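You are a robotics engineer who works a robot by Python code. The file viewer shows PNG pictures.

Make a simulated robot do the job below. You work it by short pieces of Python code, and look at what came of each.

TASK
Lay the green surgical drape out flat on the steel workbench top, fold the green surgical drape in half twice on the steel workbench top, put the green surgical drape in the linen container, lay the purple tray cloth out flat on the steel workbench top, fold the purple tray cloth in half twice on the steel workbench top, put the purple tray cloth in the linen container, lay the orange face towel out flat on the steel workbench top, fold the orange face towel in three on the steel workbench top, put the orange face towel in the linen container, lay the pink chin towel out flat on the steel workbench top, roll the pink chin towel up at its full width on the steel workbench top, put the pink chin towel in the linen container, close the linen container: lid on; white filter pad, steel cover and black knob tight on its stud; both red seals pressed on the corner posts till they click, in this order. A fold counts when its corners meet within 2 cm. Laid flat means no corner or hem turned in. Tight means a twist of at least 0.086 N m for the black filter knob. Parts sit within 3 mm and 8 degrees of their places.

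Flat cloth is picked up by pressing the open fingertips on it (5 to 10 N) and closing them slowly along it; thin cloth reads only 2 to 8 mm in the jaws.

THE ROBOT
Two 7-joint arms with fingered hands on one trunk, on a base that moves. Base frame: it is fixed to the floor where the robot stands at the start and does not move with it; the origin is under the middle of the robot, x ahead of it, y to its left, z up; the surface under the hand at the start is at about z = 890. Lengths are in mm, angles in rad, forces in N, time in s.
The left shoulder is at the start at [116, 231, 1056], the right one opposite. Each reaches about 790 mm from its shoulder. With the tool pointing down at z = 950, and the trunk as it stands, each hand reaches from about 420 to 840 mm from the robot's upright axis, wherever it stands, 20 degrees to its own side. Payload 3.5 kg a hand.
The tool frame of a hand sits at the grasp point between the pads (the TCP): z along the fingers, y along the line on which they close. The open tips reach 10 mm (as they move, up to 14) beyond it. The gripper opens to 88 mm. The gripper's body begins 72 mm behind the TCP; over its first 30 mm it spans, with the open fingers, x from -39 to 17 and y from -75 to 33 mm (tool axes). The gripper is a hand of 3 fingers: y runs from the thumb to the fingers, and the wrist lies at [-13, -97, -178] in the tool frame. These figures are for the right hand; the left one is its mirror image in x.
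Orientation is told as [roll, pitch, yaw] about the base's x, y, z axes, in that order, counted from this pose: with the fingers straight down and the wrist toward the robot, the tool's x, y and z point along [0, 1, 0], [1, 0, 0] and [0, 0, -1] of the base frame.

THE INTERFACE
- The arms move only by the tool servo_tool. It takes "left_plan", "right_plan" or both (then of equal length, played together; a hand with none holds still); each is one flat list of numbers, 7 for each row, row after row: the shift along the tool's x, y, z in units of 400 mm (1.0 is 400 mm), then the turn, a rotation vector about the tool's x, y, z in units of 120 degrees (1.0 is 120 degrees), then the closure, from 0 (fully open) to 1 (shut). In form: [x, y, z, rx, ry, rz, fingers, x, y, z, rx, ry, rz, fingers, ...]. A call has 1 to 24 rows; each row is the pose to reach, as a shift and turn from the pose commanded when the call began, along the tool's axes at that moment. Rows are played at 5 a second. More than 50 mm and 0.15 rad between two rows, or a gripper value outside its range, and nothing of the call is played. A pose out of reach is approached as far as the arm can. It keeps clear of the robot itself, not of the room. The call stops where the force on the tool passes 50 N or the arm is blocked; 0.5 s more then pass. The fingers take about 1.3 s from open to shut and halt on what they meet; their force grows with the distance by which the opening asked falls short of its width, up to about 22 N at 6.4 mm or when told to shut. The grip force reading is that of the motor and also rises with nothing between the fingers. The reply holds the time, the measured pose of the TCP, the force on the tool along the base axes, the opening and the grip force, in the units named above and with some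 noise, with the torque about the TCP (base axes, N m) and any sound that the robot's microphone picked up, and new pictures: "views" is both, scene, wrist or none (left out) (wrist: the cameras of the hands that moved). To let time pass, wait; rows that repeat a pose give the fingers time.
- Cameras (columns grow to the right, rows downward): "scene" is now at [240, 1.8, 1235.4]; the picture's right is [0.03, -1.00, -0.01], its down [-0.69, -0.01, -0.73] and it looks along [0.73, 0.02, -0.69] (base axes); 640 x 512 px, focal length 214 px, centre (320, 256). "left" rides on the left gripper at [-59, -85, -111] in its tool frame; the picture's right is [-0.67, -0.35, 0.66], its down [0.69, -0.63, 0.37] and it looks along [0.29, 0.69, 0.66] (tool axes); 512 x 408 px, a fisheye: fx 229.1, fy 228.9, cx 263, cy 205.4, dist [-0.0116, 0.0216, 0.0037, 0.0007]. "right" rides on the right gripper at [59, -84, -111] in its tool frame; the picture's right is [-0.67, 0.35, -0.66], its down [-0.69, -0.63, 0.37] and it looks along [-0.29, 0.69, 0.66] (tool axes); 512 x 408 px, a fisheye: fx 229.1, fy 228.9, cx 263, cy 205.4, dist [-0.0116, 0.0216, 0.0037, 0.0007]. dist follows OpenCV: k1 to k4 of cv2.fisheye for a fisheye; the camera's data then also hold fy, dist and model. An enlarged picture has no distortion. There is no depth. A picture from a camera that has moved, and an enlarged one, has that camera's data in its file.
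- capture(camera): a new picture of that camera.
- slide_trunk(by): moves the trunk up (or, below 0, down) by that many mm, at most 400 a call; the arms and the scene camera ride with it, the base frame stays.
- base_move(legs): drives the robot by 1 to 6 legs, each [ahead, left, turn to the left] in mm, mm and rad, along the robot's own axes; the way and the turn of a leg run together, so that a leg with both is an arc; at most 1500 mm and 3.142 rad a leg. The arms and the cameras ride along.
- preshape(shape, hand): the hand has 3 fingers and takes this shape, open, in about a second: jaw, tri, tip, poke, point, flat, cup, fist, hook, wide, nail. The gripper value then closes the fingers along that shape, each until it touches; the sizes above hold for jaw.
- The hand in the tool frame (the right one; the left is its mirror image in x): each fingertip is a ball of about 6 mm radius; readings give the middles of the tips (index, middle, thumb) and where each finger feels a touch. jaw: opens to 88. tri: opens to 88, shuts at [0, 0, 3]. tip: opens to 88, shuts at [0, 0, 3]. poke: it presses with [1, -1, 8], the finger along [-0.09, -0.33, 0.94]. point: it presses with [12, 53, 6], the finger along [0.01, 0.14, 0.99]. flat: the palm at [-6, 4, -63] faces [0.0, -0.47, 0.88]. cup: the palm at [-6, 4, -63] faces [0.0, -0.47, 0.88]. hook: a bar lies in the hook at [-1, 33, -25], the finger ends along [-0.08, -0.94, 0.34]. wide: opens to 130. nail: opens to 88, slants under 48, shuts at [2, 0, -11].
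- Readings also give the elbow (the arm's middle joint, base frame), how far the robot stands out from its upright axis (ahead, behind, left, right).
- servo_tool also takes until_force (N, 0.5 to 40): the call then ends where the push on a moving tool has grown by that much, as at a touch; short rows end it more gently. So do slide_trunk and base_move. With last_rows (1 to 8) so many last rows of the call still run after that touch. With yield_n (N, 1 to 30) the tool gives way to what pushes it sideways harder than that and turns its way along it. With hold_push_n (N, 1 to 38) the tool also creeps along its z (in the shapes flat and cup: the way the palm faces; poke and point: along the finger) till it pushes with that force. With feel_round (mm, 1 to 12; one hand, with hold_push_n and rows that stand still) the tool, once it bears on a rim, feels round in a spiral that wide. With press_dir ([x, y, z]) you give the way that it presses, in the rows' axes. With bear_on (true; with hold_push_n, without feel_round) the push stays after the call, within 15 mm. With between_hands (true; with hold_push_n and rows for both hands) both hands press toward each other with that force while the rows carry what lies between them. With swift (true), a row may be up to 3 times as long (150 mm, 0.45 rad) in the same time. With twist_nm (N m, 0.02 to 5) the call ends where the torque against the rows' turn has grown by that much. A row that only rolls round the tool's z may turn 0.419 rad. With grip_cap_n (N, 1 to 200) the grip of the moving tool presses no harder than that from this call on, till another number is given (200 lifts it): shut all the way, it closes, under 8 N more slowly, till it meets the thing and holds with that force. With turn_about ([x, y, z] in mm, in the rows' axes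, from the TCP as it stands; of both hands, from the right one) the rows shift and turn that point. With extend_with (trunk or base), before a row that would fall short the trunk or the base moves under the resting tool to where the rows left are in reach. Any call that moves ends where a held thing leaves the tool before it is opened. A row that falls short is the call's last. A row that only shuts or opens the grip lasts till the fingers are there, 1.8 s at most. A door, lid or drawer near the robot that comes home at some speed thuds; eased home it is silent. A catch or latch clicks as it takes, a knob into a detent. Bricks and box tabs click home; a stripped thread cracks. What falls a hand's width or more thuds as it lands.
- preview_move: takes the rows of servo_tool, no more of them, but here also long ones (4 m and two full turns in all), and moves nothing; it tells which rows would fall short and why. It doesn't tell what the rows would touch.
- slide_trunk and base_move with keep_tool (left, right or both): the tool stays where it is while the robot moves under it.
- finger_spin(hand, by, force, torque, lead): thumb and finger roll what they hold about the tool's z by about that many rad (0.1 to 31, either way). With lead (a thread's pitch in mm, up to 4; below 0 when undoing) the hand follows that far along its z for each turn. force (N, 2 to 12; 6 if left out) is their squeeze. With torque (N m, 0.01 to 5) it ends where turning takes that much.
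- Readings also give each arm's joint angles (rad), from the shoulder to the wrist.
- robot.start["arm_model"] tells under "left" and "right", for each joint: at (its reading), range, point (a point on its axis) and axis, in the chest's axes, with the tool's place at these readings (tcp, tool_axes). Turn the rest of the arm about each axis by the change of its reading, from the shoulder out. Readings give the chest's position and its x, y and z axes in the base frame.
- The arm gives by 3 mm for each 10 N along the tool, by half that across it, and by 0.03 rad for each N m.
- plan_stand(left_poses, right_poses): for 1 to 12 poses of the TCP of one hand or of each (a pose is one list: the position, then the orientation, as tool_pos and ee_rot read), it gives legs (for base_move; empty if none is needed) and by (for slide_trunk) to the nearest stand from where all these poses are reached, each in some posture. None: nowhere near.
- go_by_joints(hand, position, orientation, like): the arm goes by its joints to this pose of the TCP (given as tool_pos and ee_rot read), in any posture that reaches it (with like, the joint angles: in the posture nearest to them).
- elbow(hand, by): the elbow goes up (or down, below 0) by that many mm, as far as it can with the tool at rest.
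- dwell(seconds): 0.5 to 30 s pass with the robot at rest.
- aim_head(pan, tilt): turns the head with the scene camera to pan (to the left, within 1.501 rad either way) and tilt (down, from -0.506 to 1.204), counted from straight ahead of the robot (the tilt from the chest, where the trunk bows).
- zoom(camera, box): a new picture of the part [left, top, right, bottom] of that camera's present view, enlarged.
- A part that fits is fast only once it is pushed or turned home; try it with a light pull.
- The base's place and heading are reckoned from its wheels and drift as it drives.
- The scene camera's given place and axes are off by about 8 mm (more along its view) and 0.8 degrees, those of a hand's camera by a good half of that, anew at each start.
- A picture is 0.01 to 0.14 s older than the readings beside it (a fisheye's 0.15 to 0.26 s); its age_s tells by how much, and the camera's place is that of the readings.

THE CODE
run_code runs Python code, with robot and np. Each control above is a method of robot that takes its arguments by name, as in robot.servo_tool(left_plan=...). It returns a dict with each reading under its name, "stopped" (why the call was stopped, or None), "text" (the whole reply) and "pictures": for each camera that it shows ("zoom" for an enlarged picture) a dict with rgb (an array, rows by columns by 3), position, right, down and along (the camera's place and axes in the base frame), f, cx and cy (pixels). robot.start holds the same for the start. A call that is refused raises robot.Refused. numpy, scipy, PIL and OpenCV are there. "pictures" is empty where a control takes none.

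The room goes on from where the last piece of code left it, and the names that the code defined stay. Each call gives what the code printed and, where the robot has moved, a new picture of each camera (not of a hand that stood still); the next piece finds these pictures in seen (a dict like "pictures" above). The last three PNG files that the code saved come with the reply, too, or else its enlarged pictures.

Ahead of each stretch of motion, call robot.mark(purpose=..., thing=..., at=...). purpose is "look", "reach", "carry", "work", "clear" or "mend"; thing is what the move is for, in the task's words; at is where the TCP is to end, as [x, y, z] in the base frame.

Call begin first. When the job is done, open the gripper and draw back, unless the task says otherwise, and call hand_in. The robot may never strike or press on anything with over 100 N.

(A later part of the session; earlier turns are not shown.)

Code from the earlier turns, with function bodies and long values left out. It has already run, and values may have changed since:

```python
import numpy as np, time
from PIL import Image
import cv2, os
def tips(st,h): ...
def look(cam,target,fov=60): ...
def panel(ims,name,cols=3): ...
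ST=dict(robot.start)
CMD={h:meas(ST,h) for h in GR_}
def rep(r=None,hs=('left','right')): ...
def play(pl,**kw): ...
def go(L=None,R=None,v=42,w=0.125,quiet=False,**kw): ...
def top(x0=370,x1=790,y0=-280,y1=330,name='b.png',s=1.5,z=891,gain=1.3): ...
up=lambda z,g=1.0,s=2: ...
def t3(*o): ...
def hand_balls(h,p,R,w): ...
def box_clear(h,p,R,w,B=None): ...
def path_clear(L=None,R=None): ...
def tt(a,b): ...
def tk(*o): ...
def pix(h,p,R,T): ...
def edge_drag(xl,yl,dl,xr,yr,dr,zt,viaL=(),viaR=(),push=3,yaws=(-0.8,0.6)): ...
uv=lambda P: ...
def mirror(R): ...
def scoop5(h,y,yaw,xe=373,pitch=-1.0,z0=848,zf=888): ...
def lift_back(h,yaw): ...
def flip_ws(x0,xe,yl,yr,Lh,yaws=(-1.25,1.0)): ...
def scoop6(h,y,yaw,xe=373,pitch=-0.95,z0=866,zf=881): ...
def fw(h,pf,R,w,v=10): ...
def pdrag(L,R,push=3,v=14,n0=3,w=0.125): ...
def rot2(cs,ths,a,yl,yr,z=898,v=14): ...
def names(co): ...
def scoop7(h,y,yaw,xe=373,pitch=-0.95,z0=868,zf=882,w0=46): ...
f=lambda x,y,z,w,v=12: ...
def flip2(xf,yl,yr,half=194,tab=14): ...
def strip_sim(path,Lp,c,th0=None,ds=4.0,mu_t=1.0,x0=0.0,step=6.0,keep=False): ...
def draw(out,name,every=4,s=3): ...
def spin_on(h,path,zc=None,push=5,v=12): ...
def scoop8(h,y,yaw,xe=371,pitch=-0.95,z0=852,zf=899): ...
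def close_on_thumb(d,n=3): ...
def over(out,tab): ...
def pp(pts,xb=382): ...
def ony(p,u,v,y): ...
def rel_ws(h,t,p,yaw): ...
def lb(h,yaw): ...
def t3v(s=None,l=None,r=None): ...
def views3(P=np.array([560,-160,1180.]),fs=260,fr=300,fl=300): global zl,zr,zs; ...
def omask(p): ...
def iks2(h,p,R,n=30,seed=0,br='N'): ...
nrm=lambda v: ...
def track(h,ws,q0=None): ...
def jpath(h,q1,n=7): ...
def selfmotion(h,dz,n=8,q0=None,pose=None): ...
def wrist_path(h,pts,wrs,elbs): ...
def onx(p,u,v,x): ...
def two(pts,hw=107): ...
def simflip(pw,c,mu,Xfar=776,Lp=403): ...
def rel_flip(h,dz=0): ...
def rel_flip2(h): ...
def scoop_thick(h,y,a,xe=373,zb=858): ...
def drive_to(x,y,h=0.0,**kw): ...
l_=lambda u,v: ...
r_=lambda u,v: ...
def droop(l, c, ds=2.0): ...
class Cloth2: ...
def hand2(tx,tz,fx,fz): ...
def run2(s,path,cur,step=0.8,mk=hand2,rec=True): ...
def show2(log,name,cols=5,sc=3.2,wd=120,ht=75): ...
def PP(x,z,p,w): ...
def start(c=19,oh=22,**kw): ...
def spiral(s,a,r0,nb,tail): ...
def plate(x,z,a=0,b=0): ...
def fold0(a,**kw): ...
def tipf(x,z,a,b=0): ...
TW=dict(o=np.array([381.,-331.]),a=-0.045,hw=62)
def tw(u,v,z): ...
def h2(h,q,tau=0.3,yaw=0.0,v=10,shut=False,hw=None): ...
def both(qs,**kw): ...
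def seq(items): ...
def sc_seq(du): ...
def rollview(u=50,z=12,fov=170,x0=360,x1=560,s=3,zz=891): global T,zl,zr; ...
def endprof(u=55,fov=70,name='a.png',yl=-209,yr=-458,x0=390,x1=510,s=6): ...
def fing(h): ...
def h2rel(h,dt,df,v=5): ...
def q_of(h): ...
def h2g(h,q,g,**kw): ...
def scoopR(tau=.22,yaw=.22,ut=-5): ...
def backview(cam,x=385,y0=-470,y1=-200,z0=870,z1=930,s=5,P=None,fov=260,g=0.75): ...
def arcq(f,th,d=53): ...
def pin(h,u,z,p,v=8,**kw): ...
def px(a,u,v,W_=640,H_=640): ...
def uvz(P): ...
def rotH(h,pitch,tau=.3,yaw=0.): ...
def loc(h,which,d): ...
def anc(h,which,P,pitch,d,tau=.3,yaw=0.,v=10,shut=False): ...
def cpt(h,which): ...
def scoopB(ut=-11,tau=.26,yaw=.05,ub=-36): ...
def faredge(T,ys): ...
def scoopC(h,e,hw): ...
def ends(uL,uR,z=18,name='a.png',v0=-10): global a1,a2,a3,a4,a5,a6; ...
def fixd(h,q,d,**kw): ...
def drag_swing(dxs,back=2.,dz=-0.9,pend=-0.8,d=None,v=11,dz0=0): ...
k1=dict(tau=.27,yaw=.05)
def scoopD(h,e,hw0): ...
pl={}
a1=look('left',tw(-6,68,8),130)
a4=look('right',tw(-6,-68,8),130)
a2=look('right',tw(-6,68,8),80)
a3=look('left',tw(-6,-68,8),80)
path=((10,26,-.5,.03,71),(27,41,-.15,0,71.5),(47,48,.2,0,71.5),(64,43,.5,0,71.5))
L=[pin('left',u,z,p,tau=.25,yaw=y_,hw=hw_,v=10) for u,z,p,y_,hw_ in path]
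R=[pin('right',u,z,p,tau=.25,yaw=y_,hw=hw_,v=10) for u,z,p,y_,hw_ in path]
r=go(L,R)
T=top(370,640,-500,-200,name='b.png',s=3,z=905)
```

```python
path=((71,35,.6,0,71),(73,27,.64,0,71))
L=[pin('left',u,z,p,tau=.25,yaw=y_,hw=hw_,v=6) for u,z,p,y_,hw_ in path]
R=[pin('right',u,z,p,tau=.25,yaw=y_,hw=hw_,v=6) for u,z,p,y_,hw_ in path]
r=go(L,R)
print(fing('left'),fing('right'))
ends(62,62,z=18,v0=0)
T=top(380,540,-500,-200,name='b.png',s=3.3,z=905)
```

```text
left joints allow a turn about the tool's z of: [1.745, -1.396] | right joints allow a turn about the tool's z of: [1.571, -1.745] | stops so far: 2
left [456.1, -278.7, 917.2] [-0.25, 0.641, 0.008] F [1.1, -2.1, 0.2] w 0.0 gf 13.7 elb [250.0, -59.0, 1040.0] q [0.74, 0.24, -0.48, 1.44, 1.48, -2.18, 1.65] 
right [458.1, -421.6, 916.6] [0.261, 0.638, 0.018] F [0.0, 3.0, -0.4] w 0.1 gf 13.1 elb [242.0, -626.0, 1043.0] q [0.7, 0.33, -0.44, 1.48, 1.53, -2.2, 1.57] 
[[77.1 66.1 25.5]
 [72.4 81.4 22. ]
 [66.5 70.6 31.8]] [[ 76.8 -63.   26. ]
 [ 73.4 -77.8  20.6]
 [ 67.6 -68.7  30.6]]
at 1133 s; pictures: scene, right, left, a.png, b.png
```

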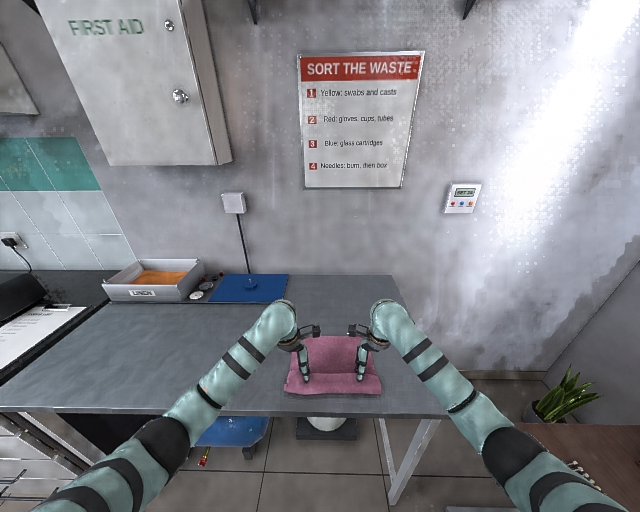

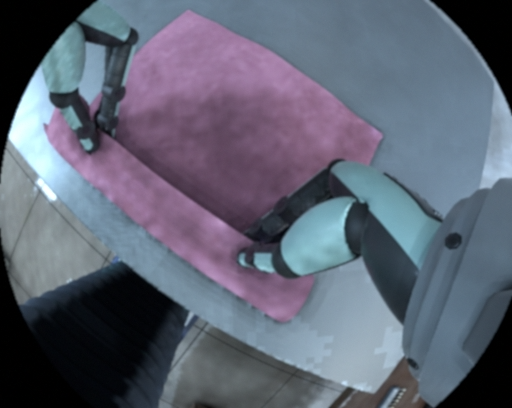

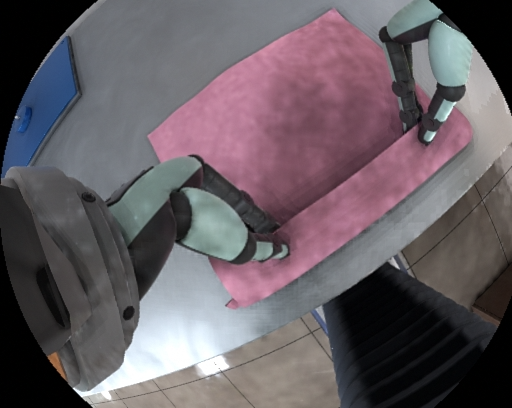

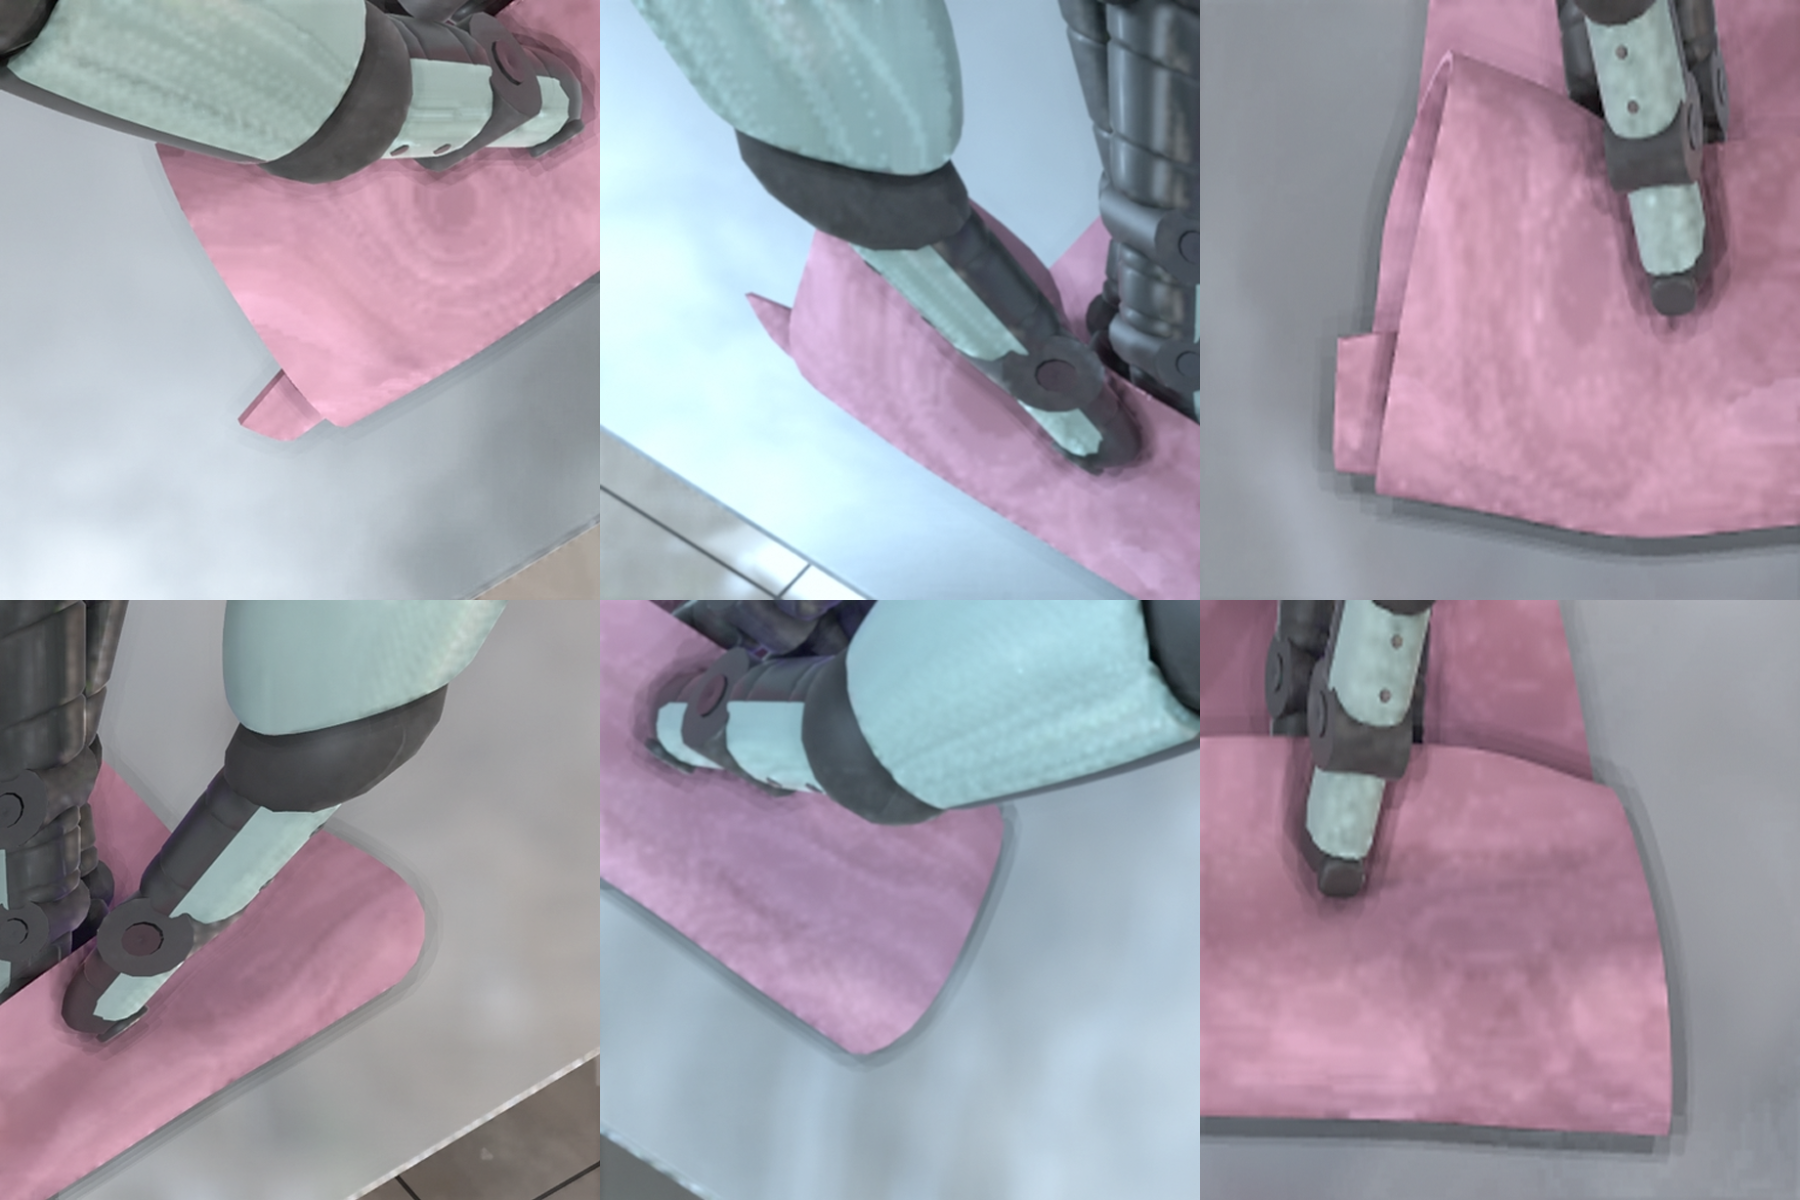

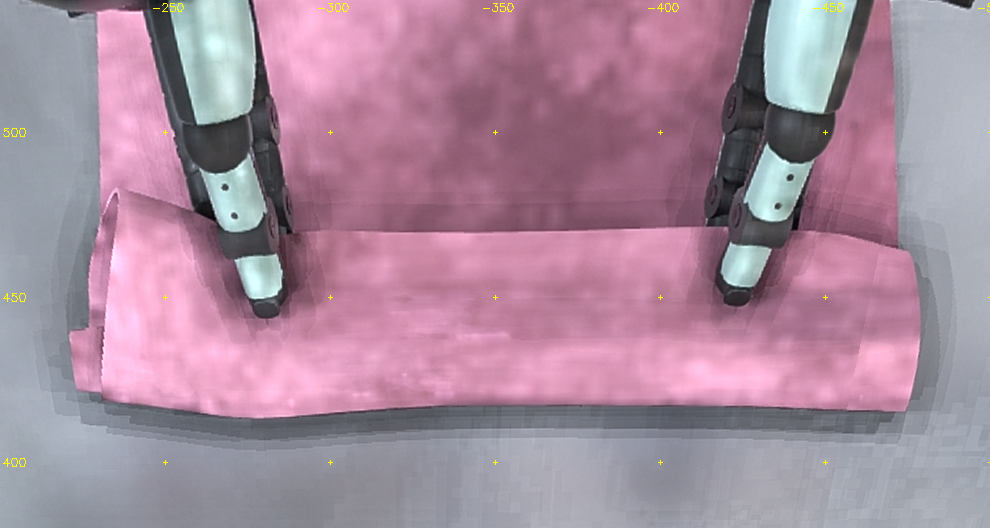

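```python
def release_press(uf,up_,zp=14.5,zt=29,hw0=71):
    o={}
    for h in('left','right'):
        k2=dict(tau=.26)
        o[h]=[h2(h,[uf-5,zt,uf+13,zt-9],v=5,hw=hw0,**k2),h2(h,[uf-2,zt-1,uf+28,zt-9],v=7,hw=hw0,**k2),h2(h,[uf-8,zt+13,uf+36,zt+6],v=12,hw=hw0-1,**k2),
              fixd(h,[up_-52,zt+16,up_+5,zt+18],57,v=16,hw=TW['hw']-3,**k2),fixd(h,[up_-57,zt,up_,zt],57,v=10,hw=TW['hw']-4,**k2),fixd(h,[up_-57,zp+2.5,up_,zp],57,v=5,hw=TW['hw']-4,**k2)]
    return o
o=release_press(73,72)
r=go(o['left'],o['right'])
print(fing('left'),fing('right'))
zl=look('left',tw(60,0,10),200);zr=look('right',tw(60,0,10),200)
panel([up(zl,0.75,1.7),up(zr,0.75,1.7)],'a.png',2)
T=top(370,640,-500,-200,name='b.png',s=3,z=897)
```

```text
left joints allow a turn about the tool's z of: [5.236, -0.698] | right joints allow a turn about the tool's z of: [0.873, -5.061] | stops so far: 2
left [424.5, -284.2, 906.9] [-0.255, 0.044, 0.01] F [0.5, 0.7, 1.4] w 44.2 gf 0.1 elb [163.0, -13.0, 990.0] q [0.41, 0.34, -0.67, 1.97, 0.71, -1.73, 1.53] 
right [428.3, -419.4, 907.2] [0.267, 0.044, 0.008] F [0.7, -0.5, 1.6] w 43.7 gf 0.1 elb [139.0, -666.0, 984.0] q [0.33, 0.4, -0.54, 2.02, 0.77, -1.67, 1.37] 
[[71.6 62.1 15.1]
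 [72.2 75.1 11.3]
 [14.3 67.  17.3]] [[ 75.2 -61.7  14.9]
 [ 74.5 -75.2  11.5]
 [ 18.5 -66.5  17.7]]
at 1136 s; pictures: scene, right, left, a.png, b.png
```

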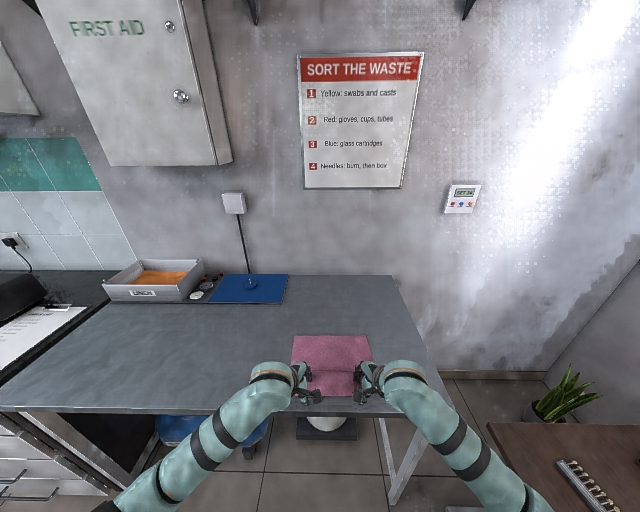

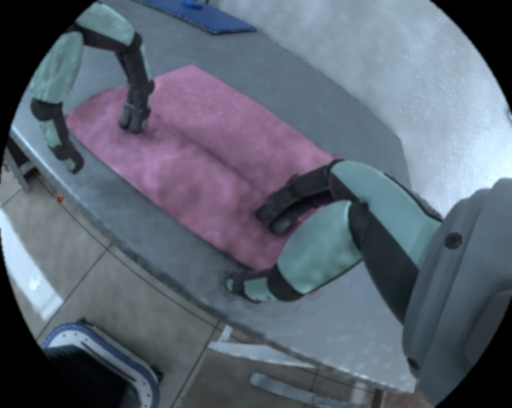

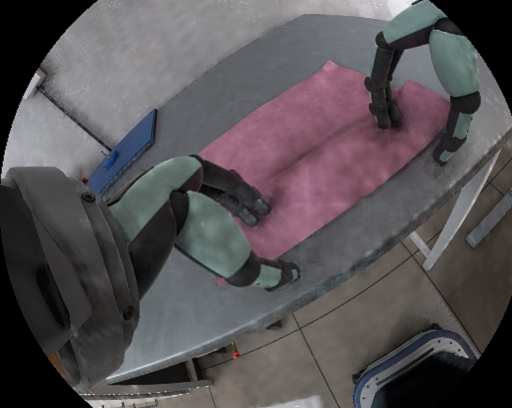

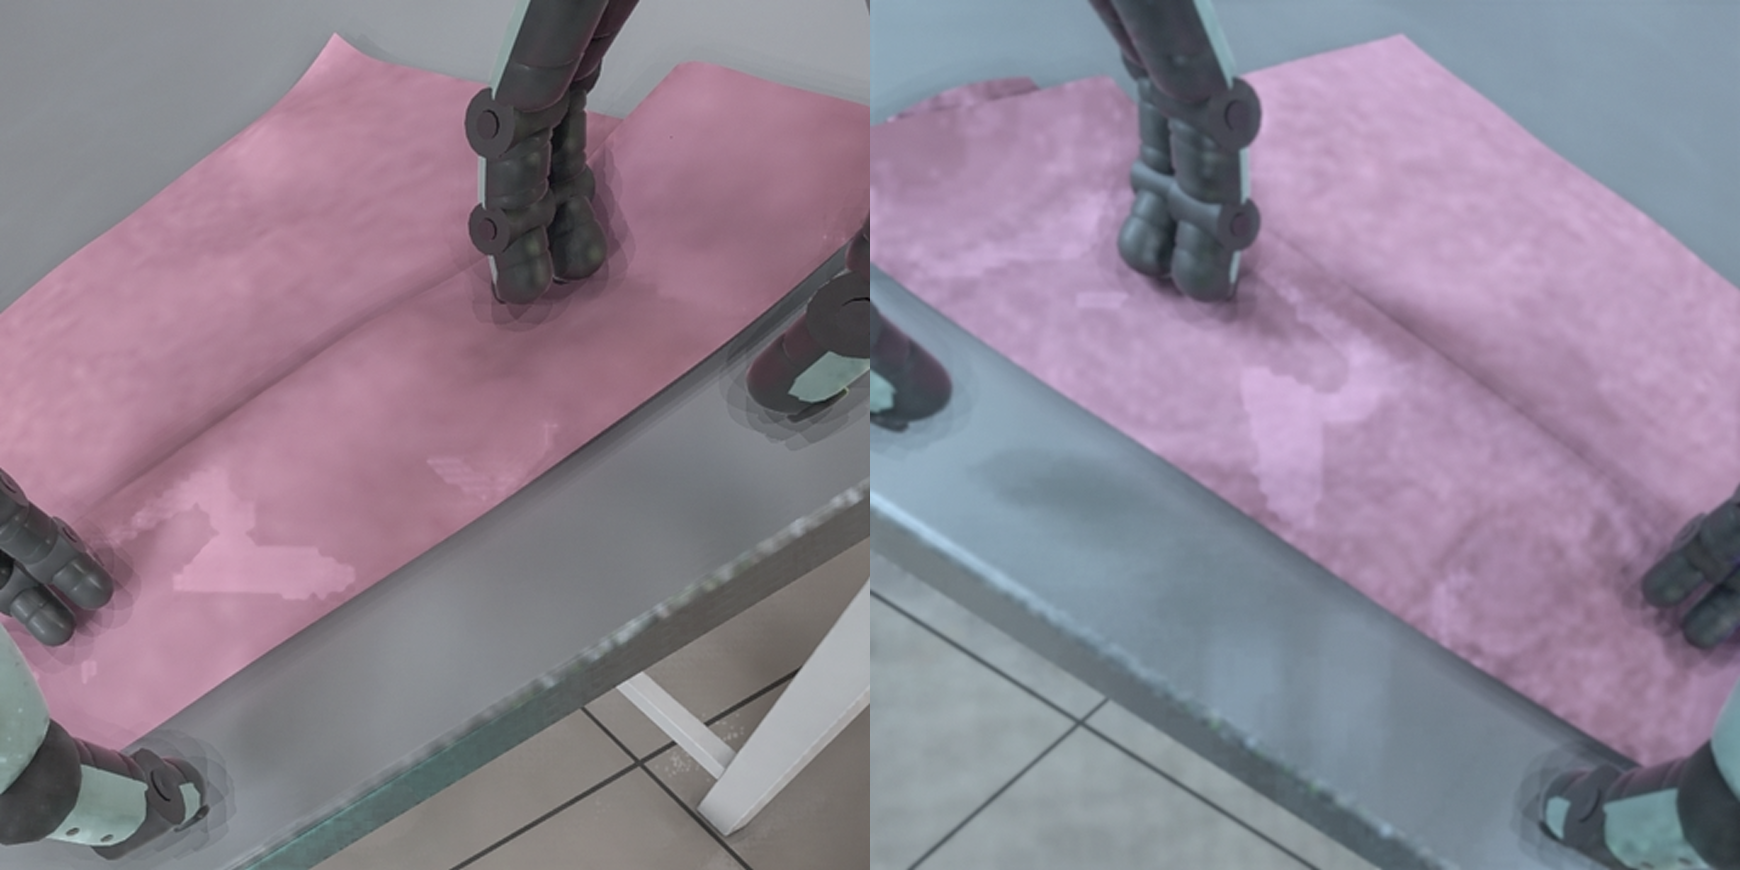

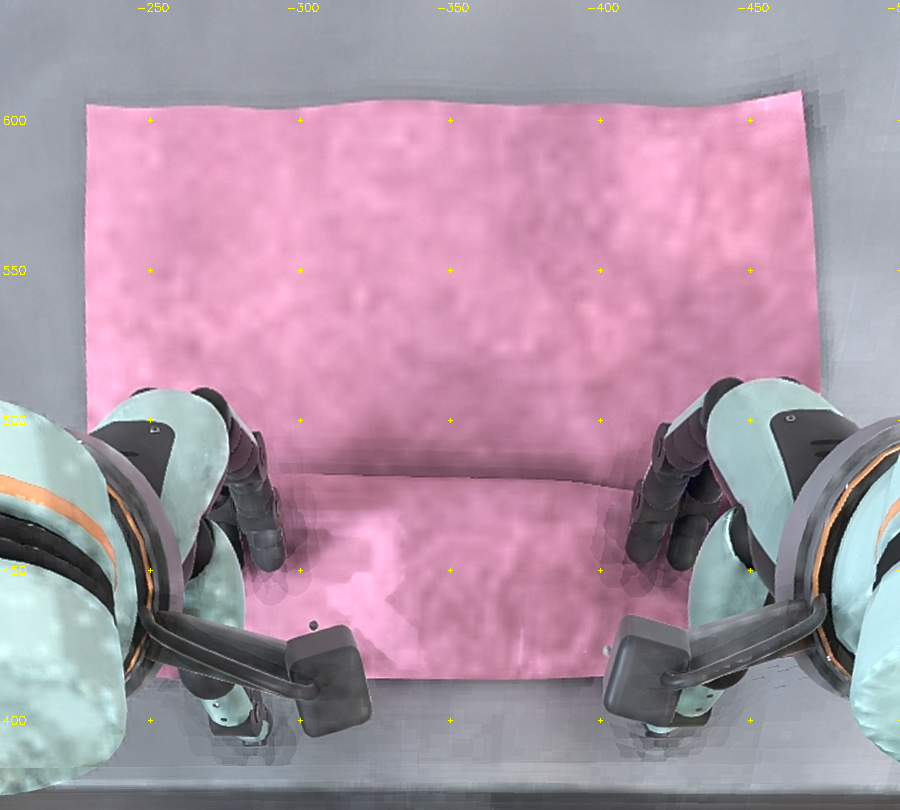

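```python
ws=drag_swing((60,60),d=57,dz0=-0.7,pend=-0.76)
r=go(ws['left'],ws['right']);print(tips(ST,'left').round(1),tips(ST,'right').round(1))
T=top(330,580,-500,-200,name='b.png',s=3.3,z=895)
i1=backview('right',x=360,y0=-490,y1=-210,z0=855,z1=925,P=[365,-340,890],fov=300);i2=backview('left',x=360,y0=-490,y1=-210,z0=855,z1=925,P=[365,-360,890],fov=300)
Image.fromarray(np.vstack([i1,i2])).save('a.png')
```

```text
left joints allow a turn about the tool's z of: [2.967, -0.873] | right joints allow a turn about the tool's z of: [0.698, -2.793] | stops so far: 2
left [366.8, -282.1, 883.7] [-0.263, -0.76, -0.038] F [-1.1, 0.5, 2.2] w 44.6 gf 0.1 elb [60.0, 43.0, 982.0] q [0.12, 0.53, -1.1, 1.97, -0.84, -1.07, 2.0] 
right [368.1, -419.7, 884.0] [0.28, -0.758, 0.054] F [-0.3, 0.6, 1.7] w 44.0 gf 0.1 elb [-24.0, -678.0, 978.0] q [-0.19, 0.44, -0.72, 2.02, -0.99, -0.56, 1.7] 
[[ 387.5 -288.5  901.6]
 [ 392.1 -274.6  899.8]
 [ 346.5 -282.   861.8]] [[ 389.9 -412.5  902.3]
 [ 393.5 -427.9  899.2]
 [ 348.8 -419.7  863.5]]
at 1139 s; pictures: scene, right, left, b.png, a.png
```

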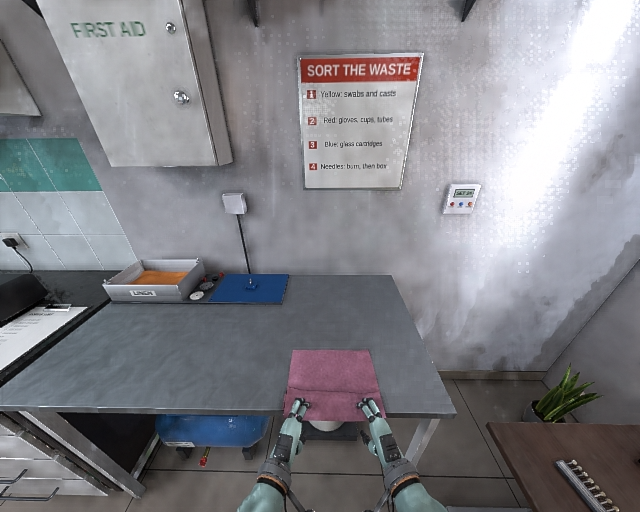

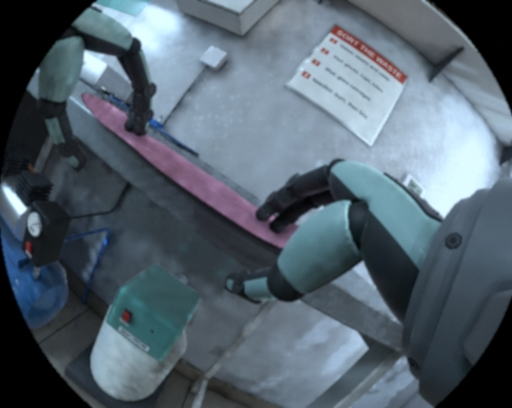

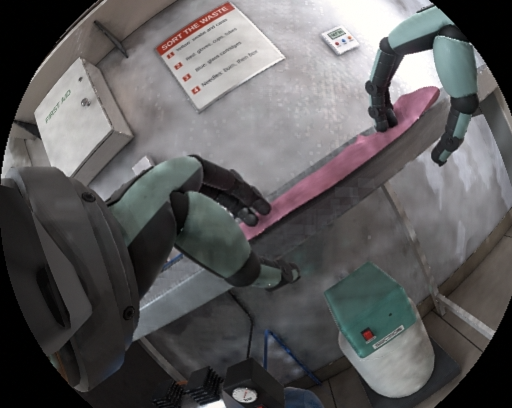

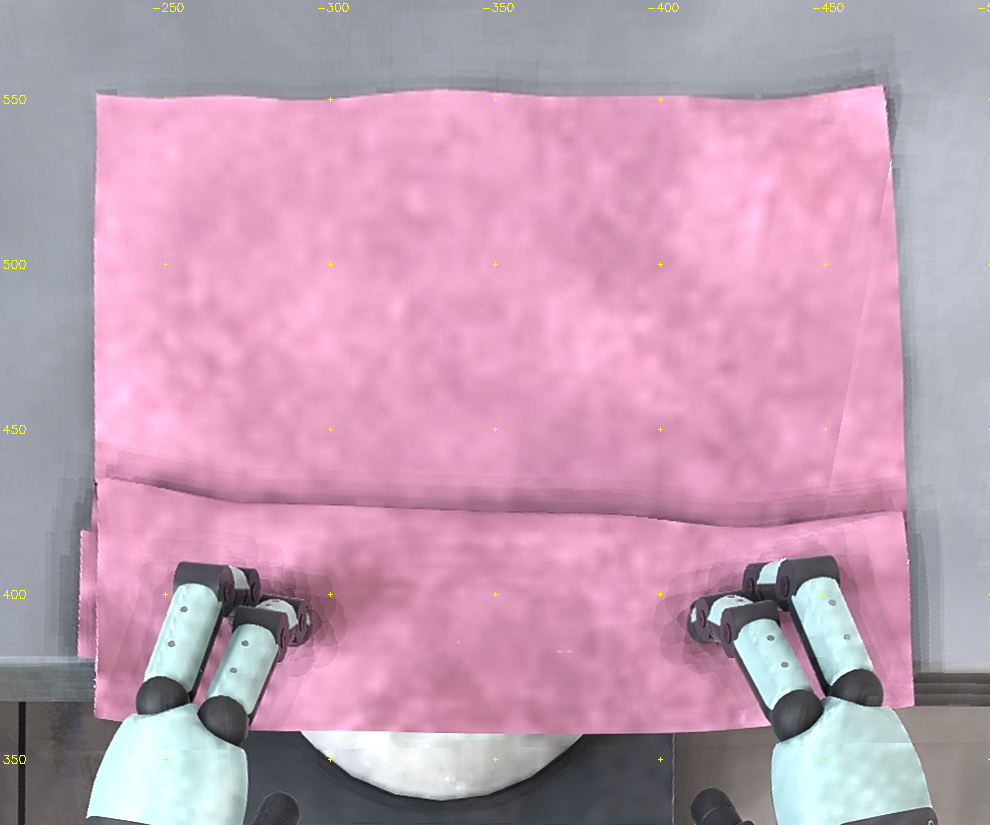

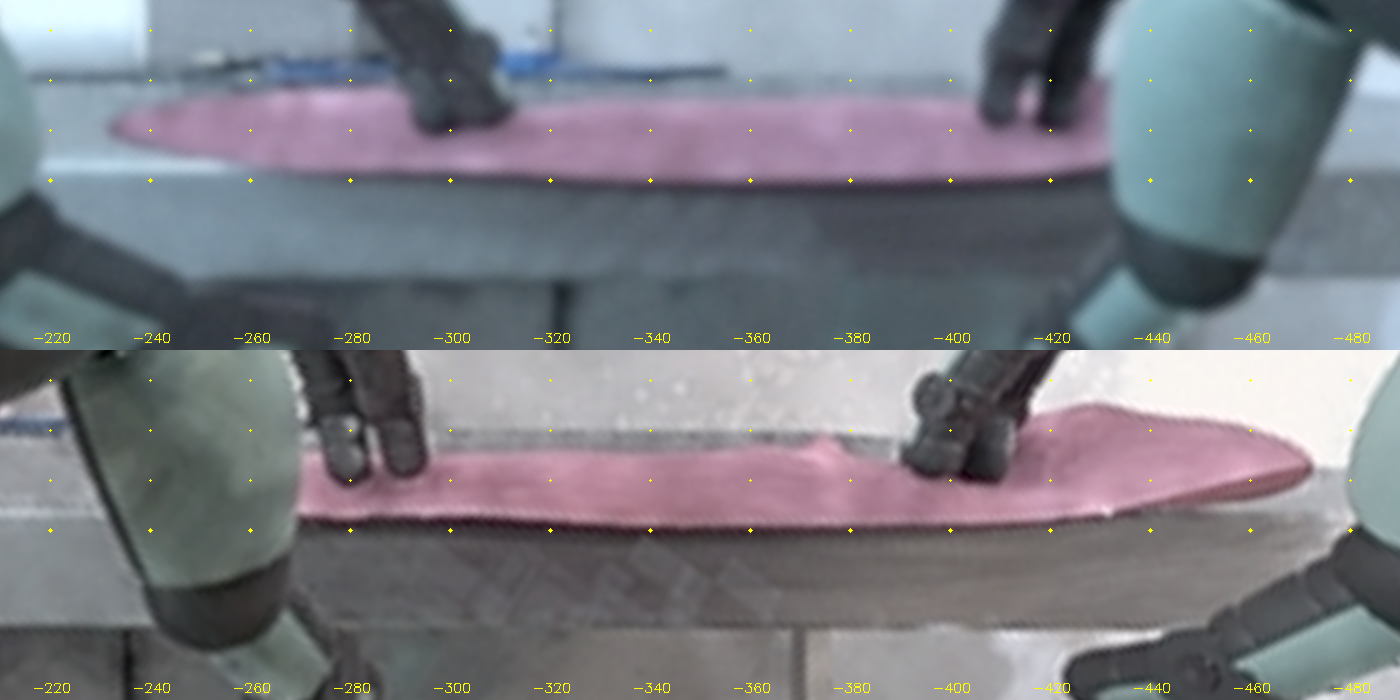

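```python
print(fing('left'),fing('right'))
ends(15,15,z=10,name='c.png',v0=0)
rollview(u=30)
```

```text
[[  7.2  63.8  12.6]
 [ 11.9  77.6  10.8]
 [-33.8  70.6 -27.2]] [[  8.3 -60.3  13.3]
 [ 11.8 -75.8  10.2]
 [-32.8 -67.1 -25.5]]
at 1139 s; pictures: c.png, a.png, b.png
```

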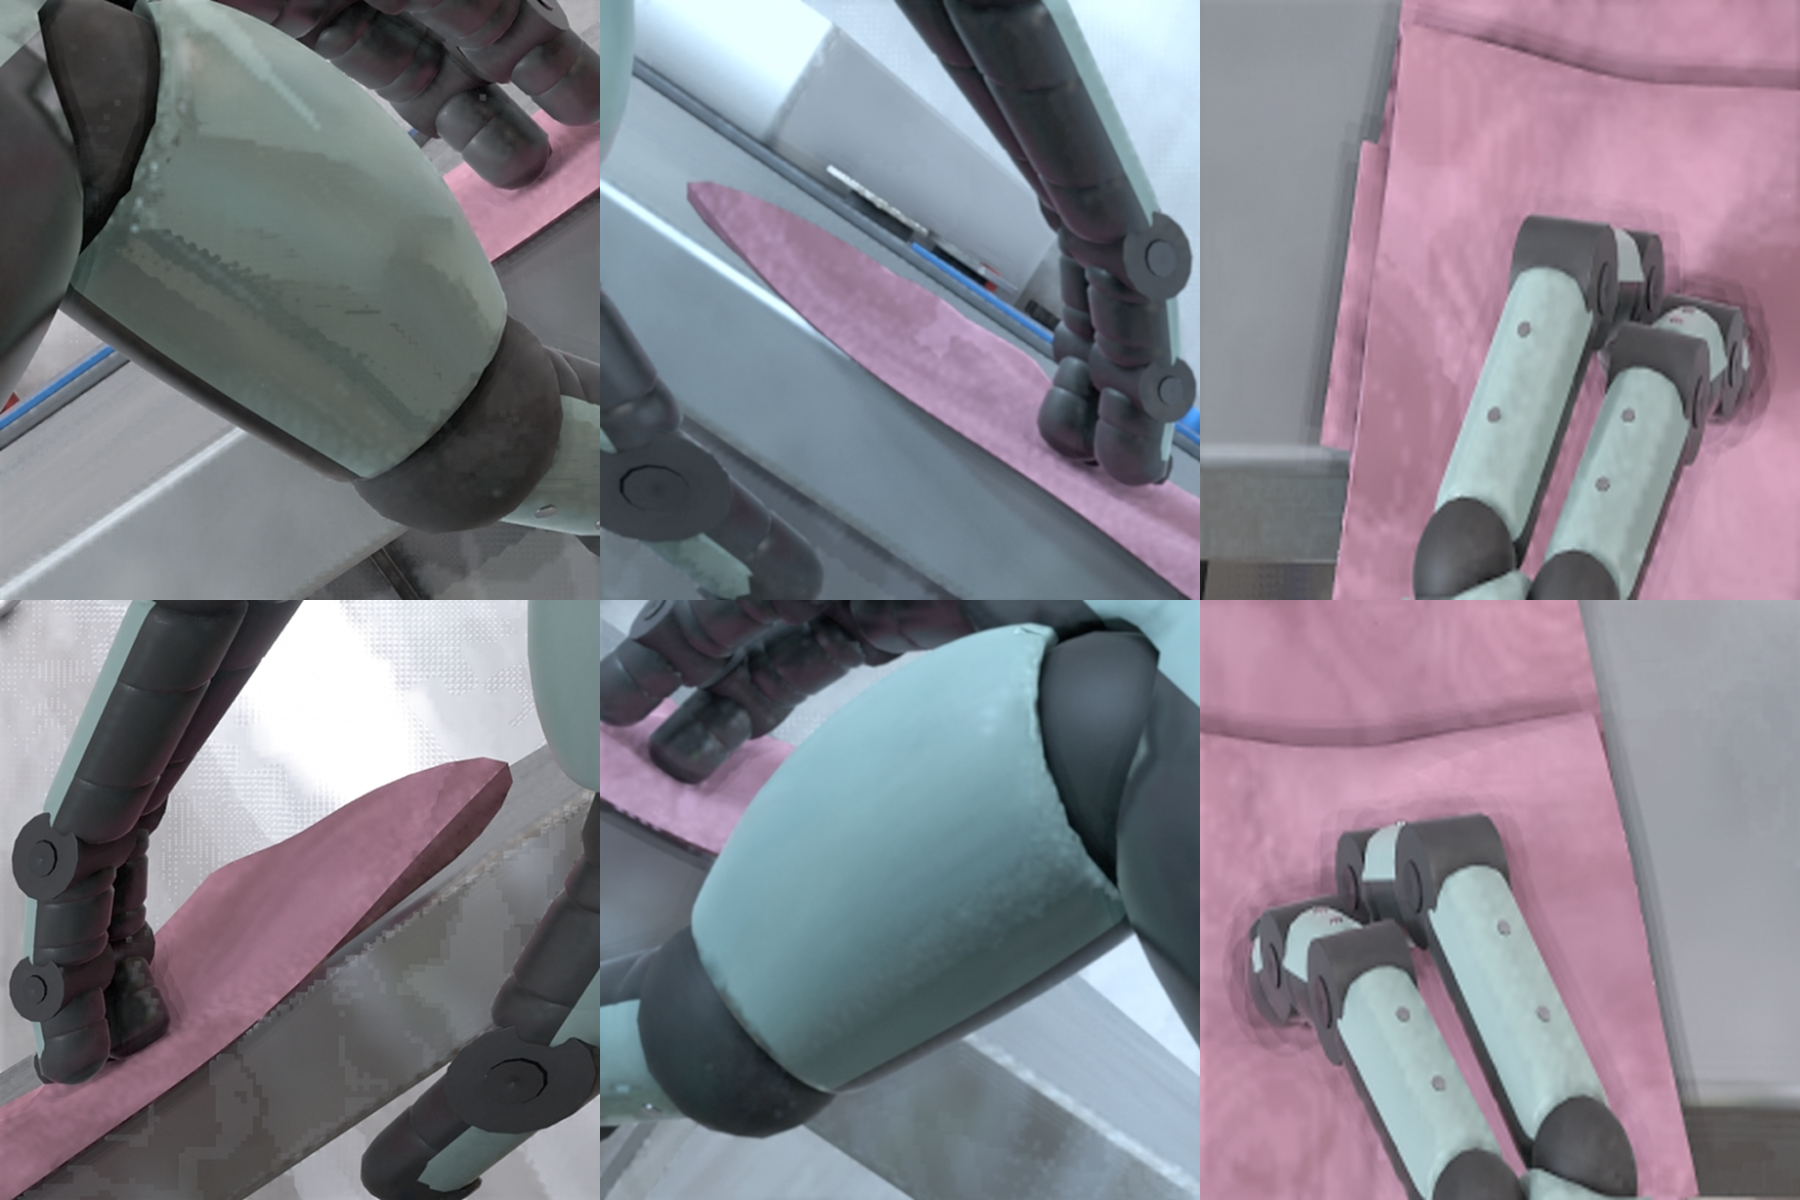

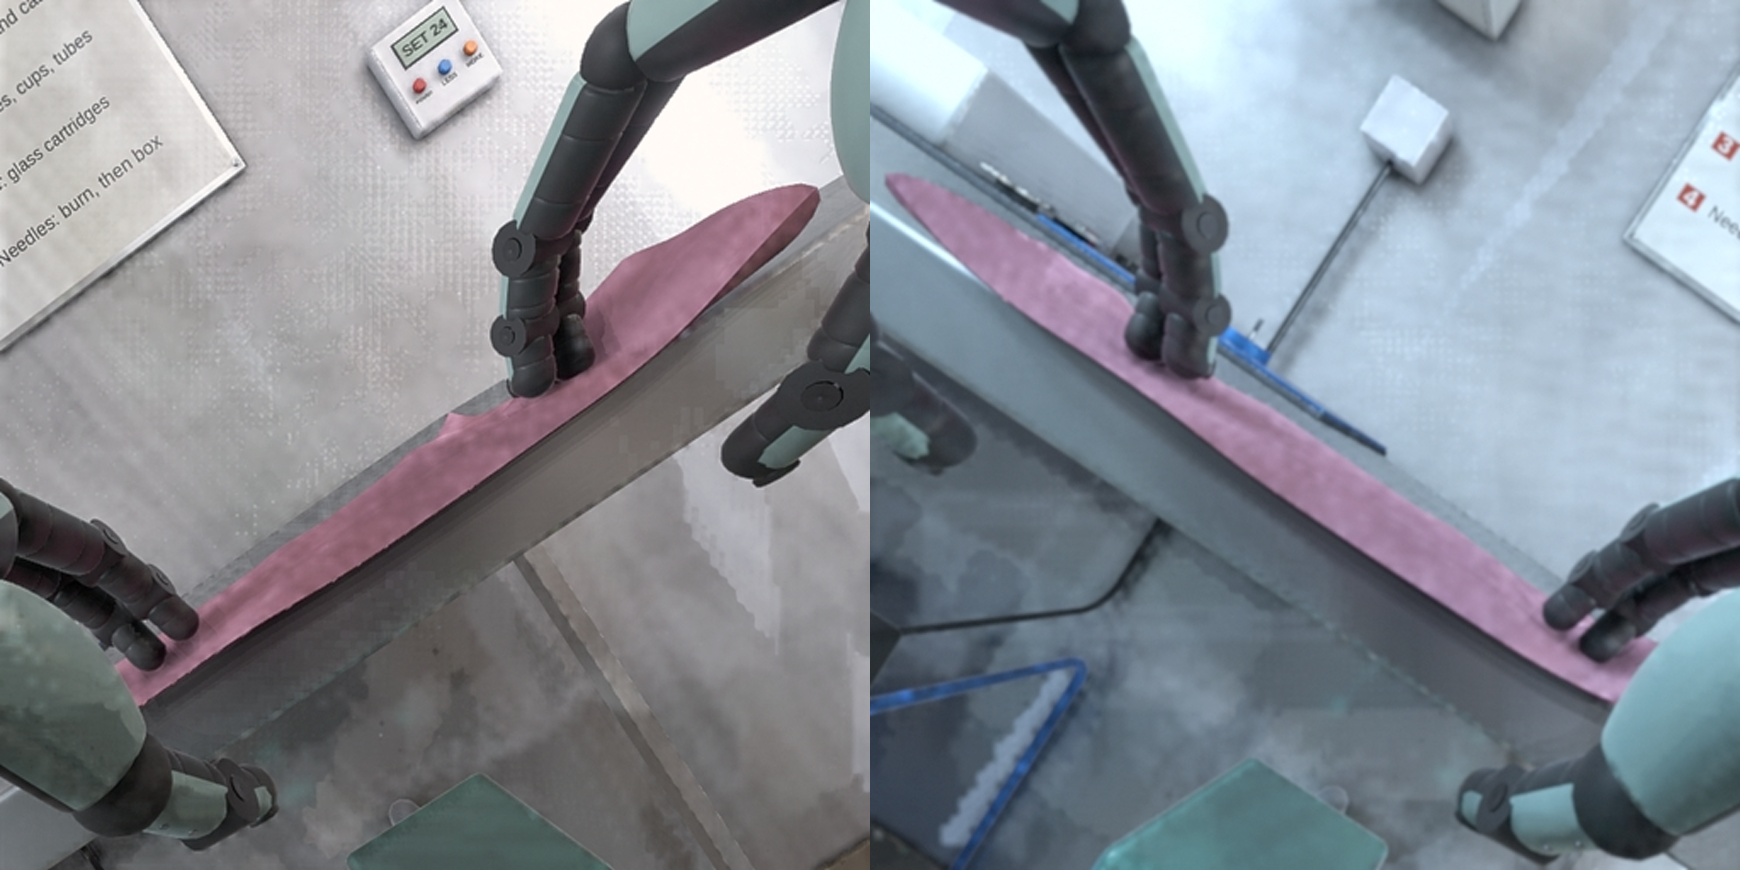

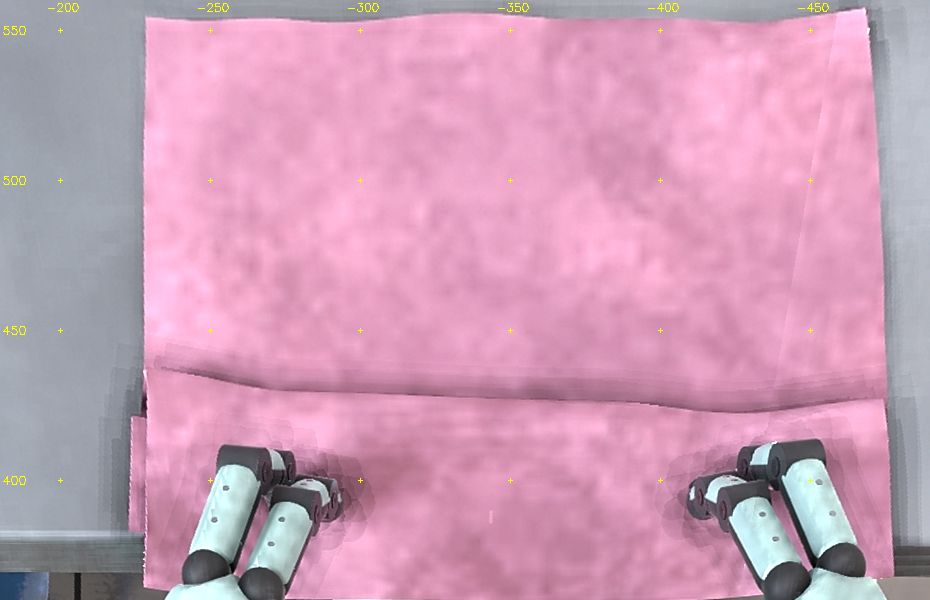

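```python
hw0=TW['hw'];TW['hw']=69.0
robot.mark(purpose='reach',thing='pink chin towel',at=tw(0,69,13).tolist())
r=go(scoopD('left',-1,hw0),scoopD('right',-0.8,hw0))
print(fing('left'),fing('right'))
ends(5,5,z=12,name='c.png',v0=0)
rollview(u=20)
```

```text
left joints allow a turn about the tool's z of: [3.142, -1.047] | right joints allow a turn about the tool's z of: [0.698, -3.665] | stops so far: 2
left [378.2, -282.0, 902.9] [-0.259, -0.891, -0.044] F [-0.3, 0.7, -0.3] w 23.5 gf 1.8 elb [67.0, 40.0, 980.0] q [0.13, 0.53, -1.09, 1.95, -1.01, -1.06, 2.09] 
right [381.0, -422.7, 903.8] [0.279, -0.892, 0.054] F [0.0, 0.5, 0.7] w 21.0 gf 2.6 elb [-33.0, -669.0, 972.0] q [-0.21, 0.4, -0.66, 1.98, -1.34, -0.47, 1.92] 
[[  9.   64.3  25. ]
 [ 12.   77.3  22.9]
 [-12.9  71.1  -2.3]] [[  9.2 -64.2  25.5]
 [ 13.  -77.6  23.4]
 [-10.5 -68.9  -0.4]]
at 1142 s; pictures: scene, right, left, c.png, a.png, b.png
```

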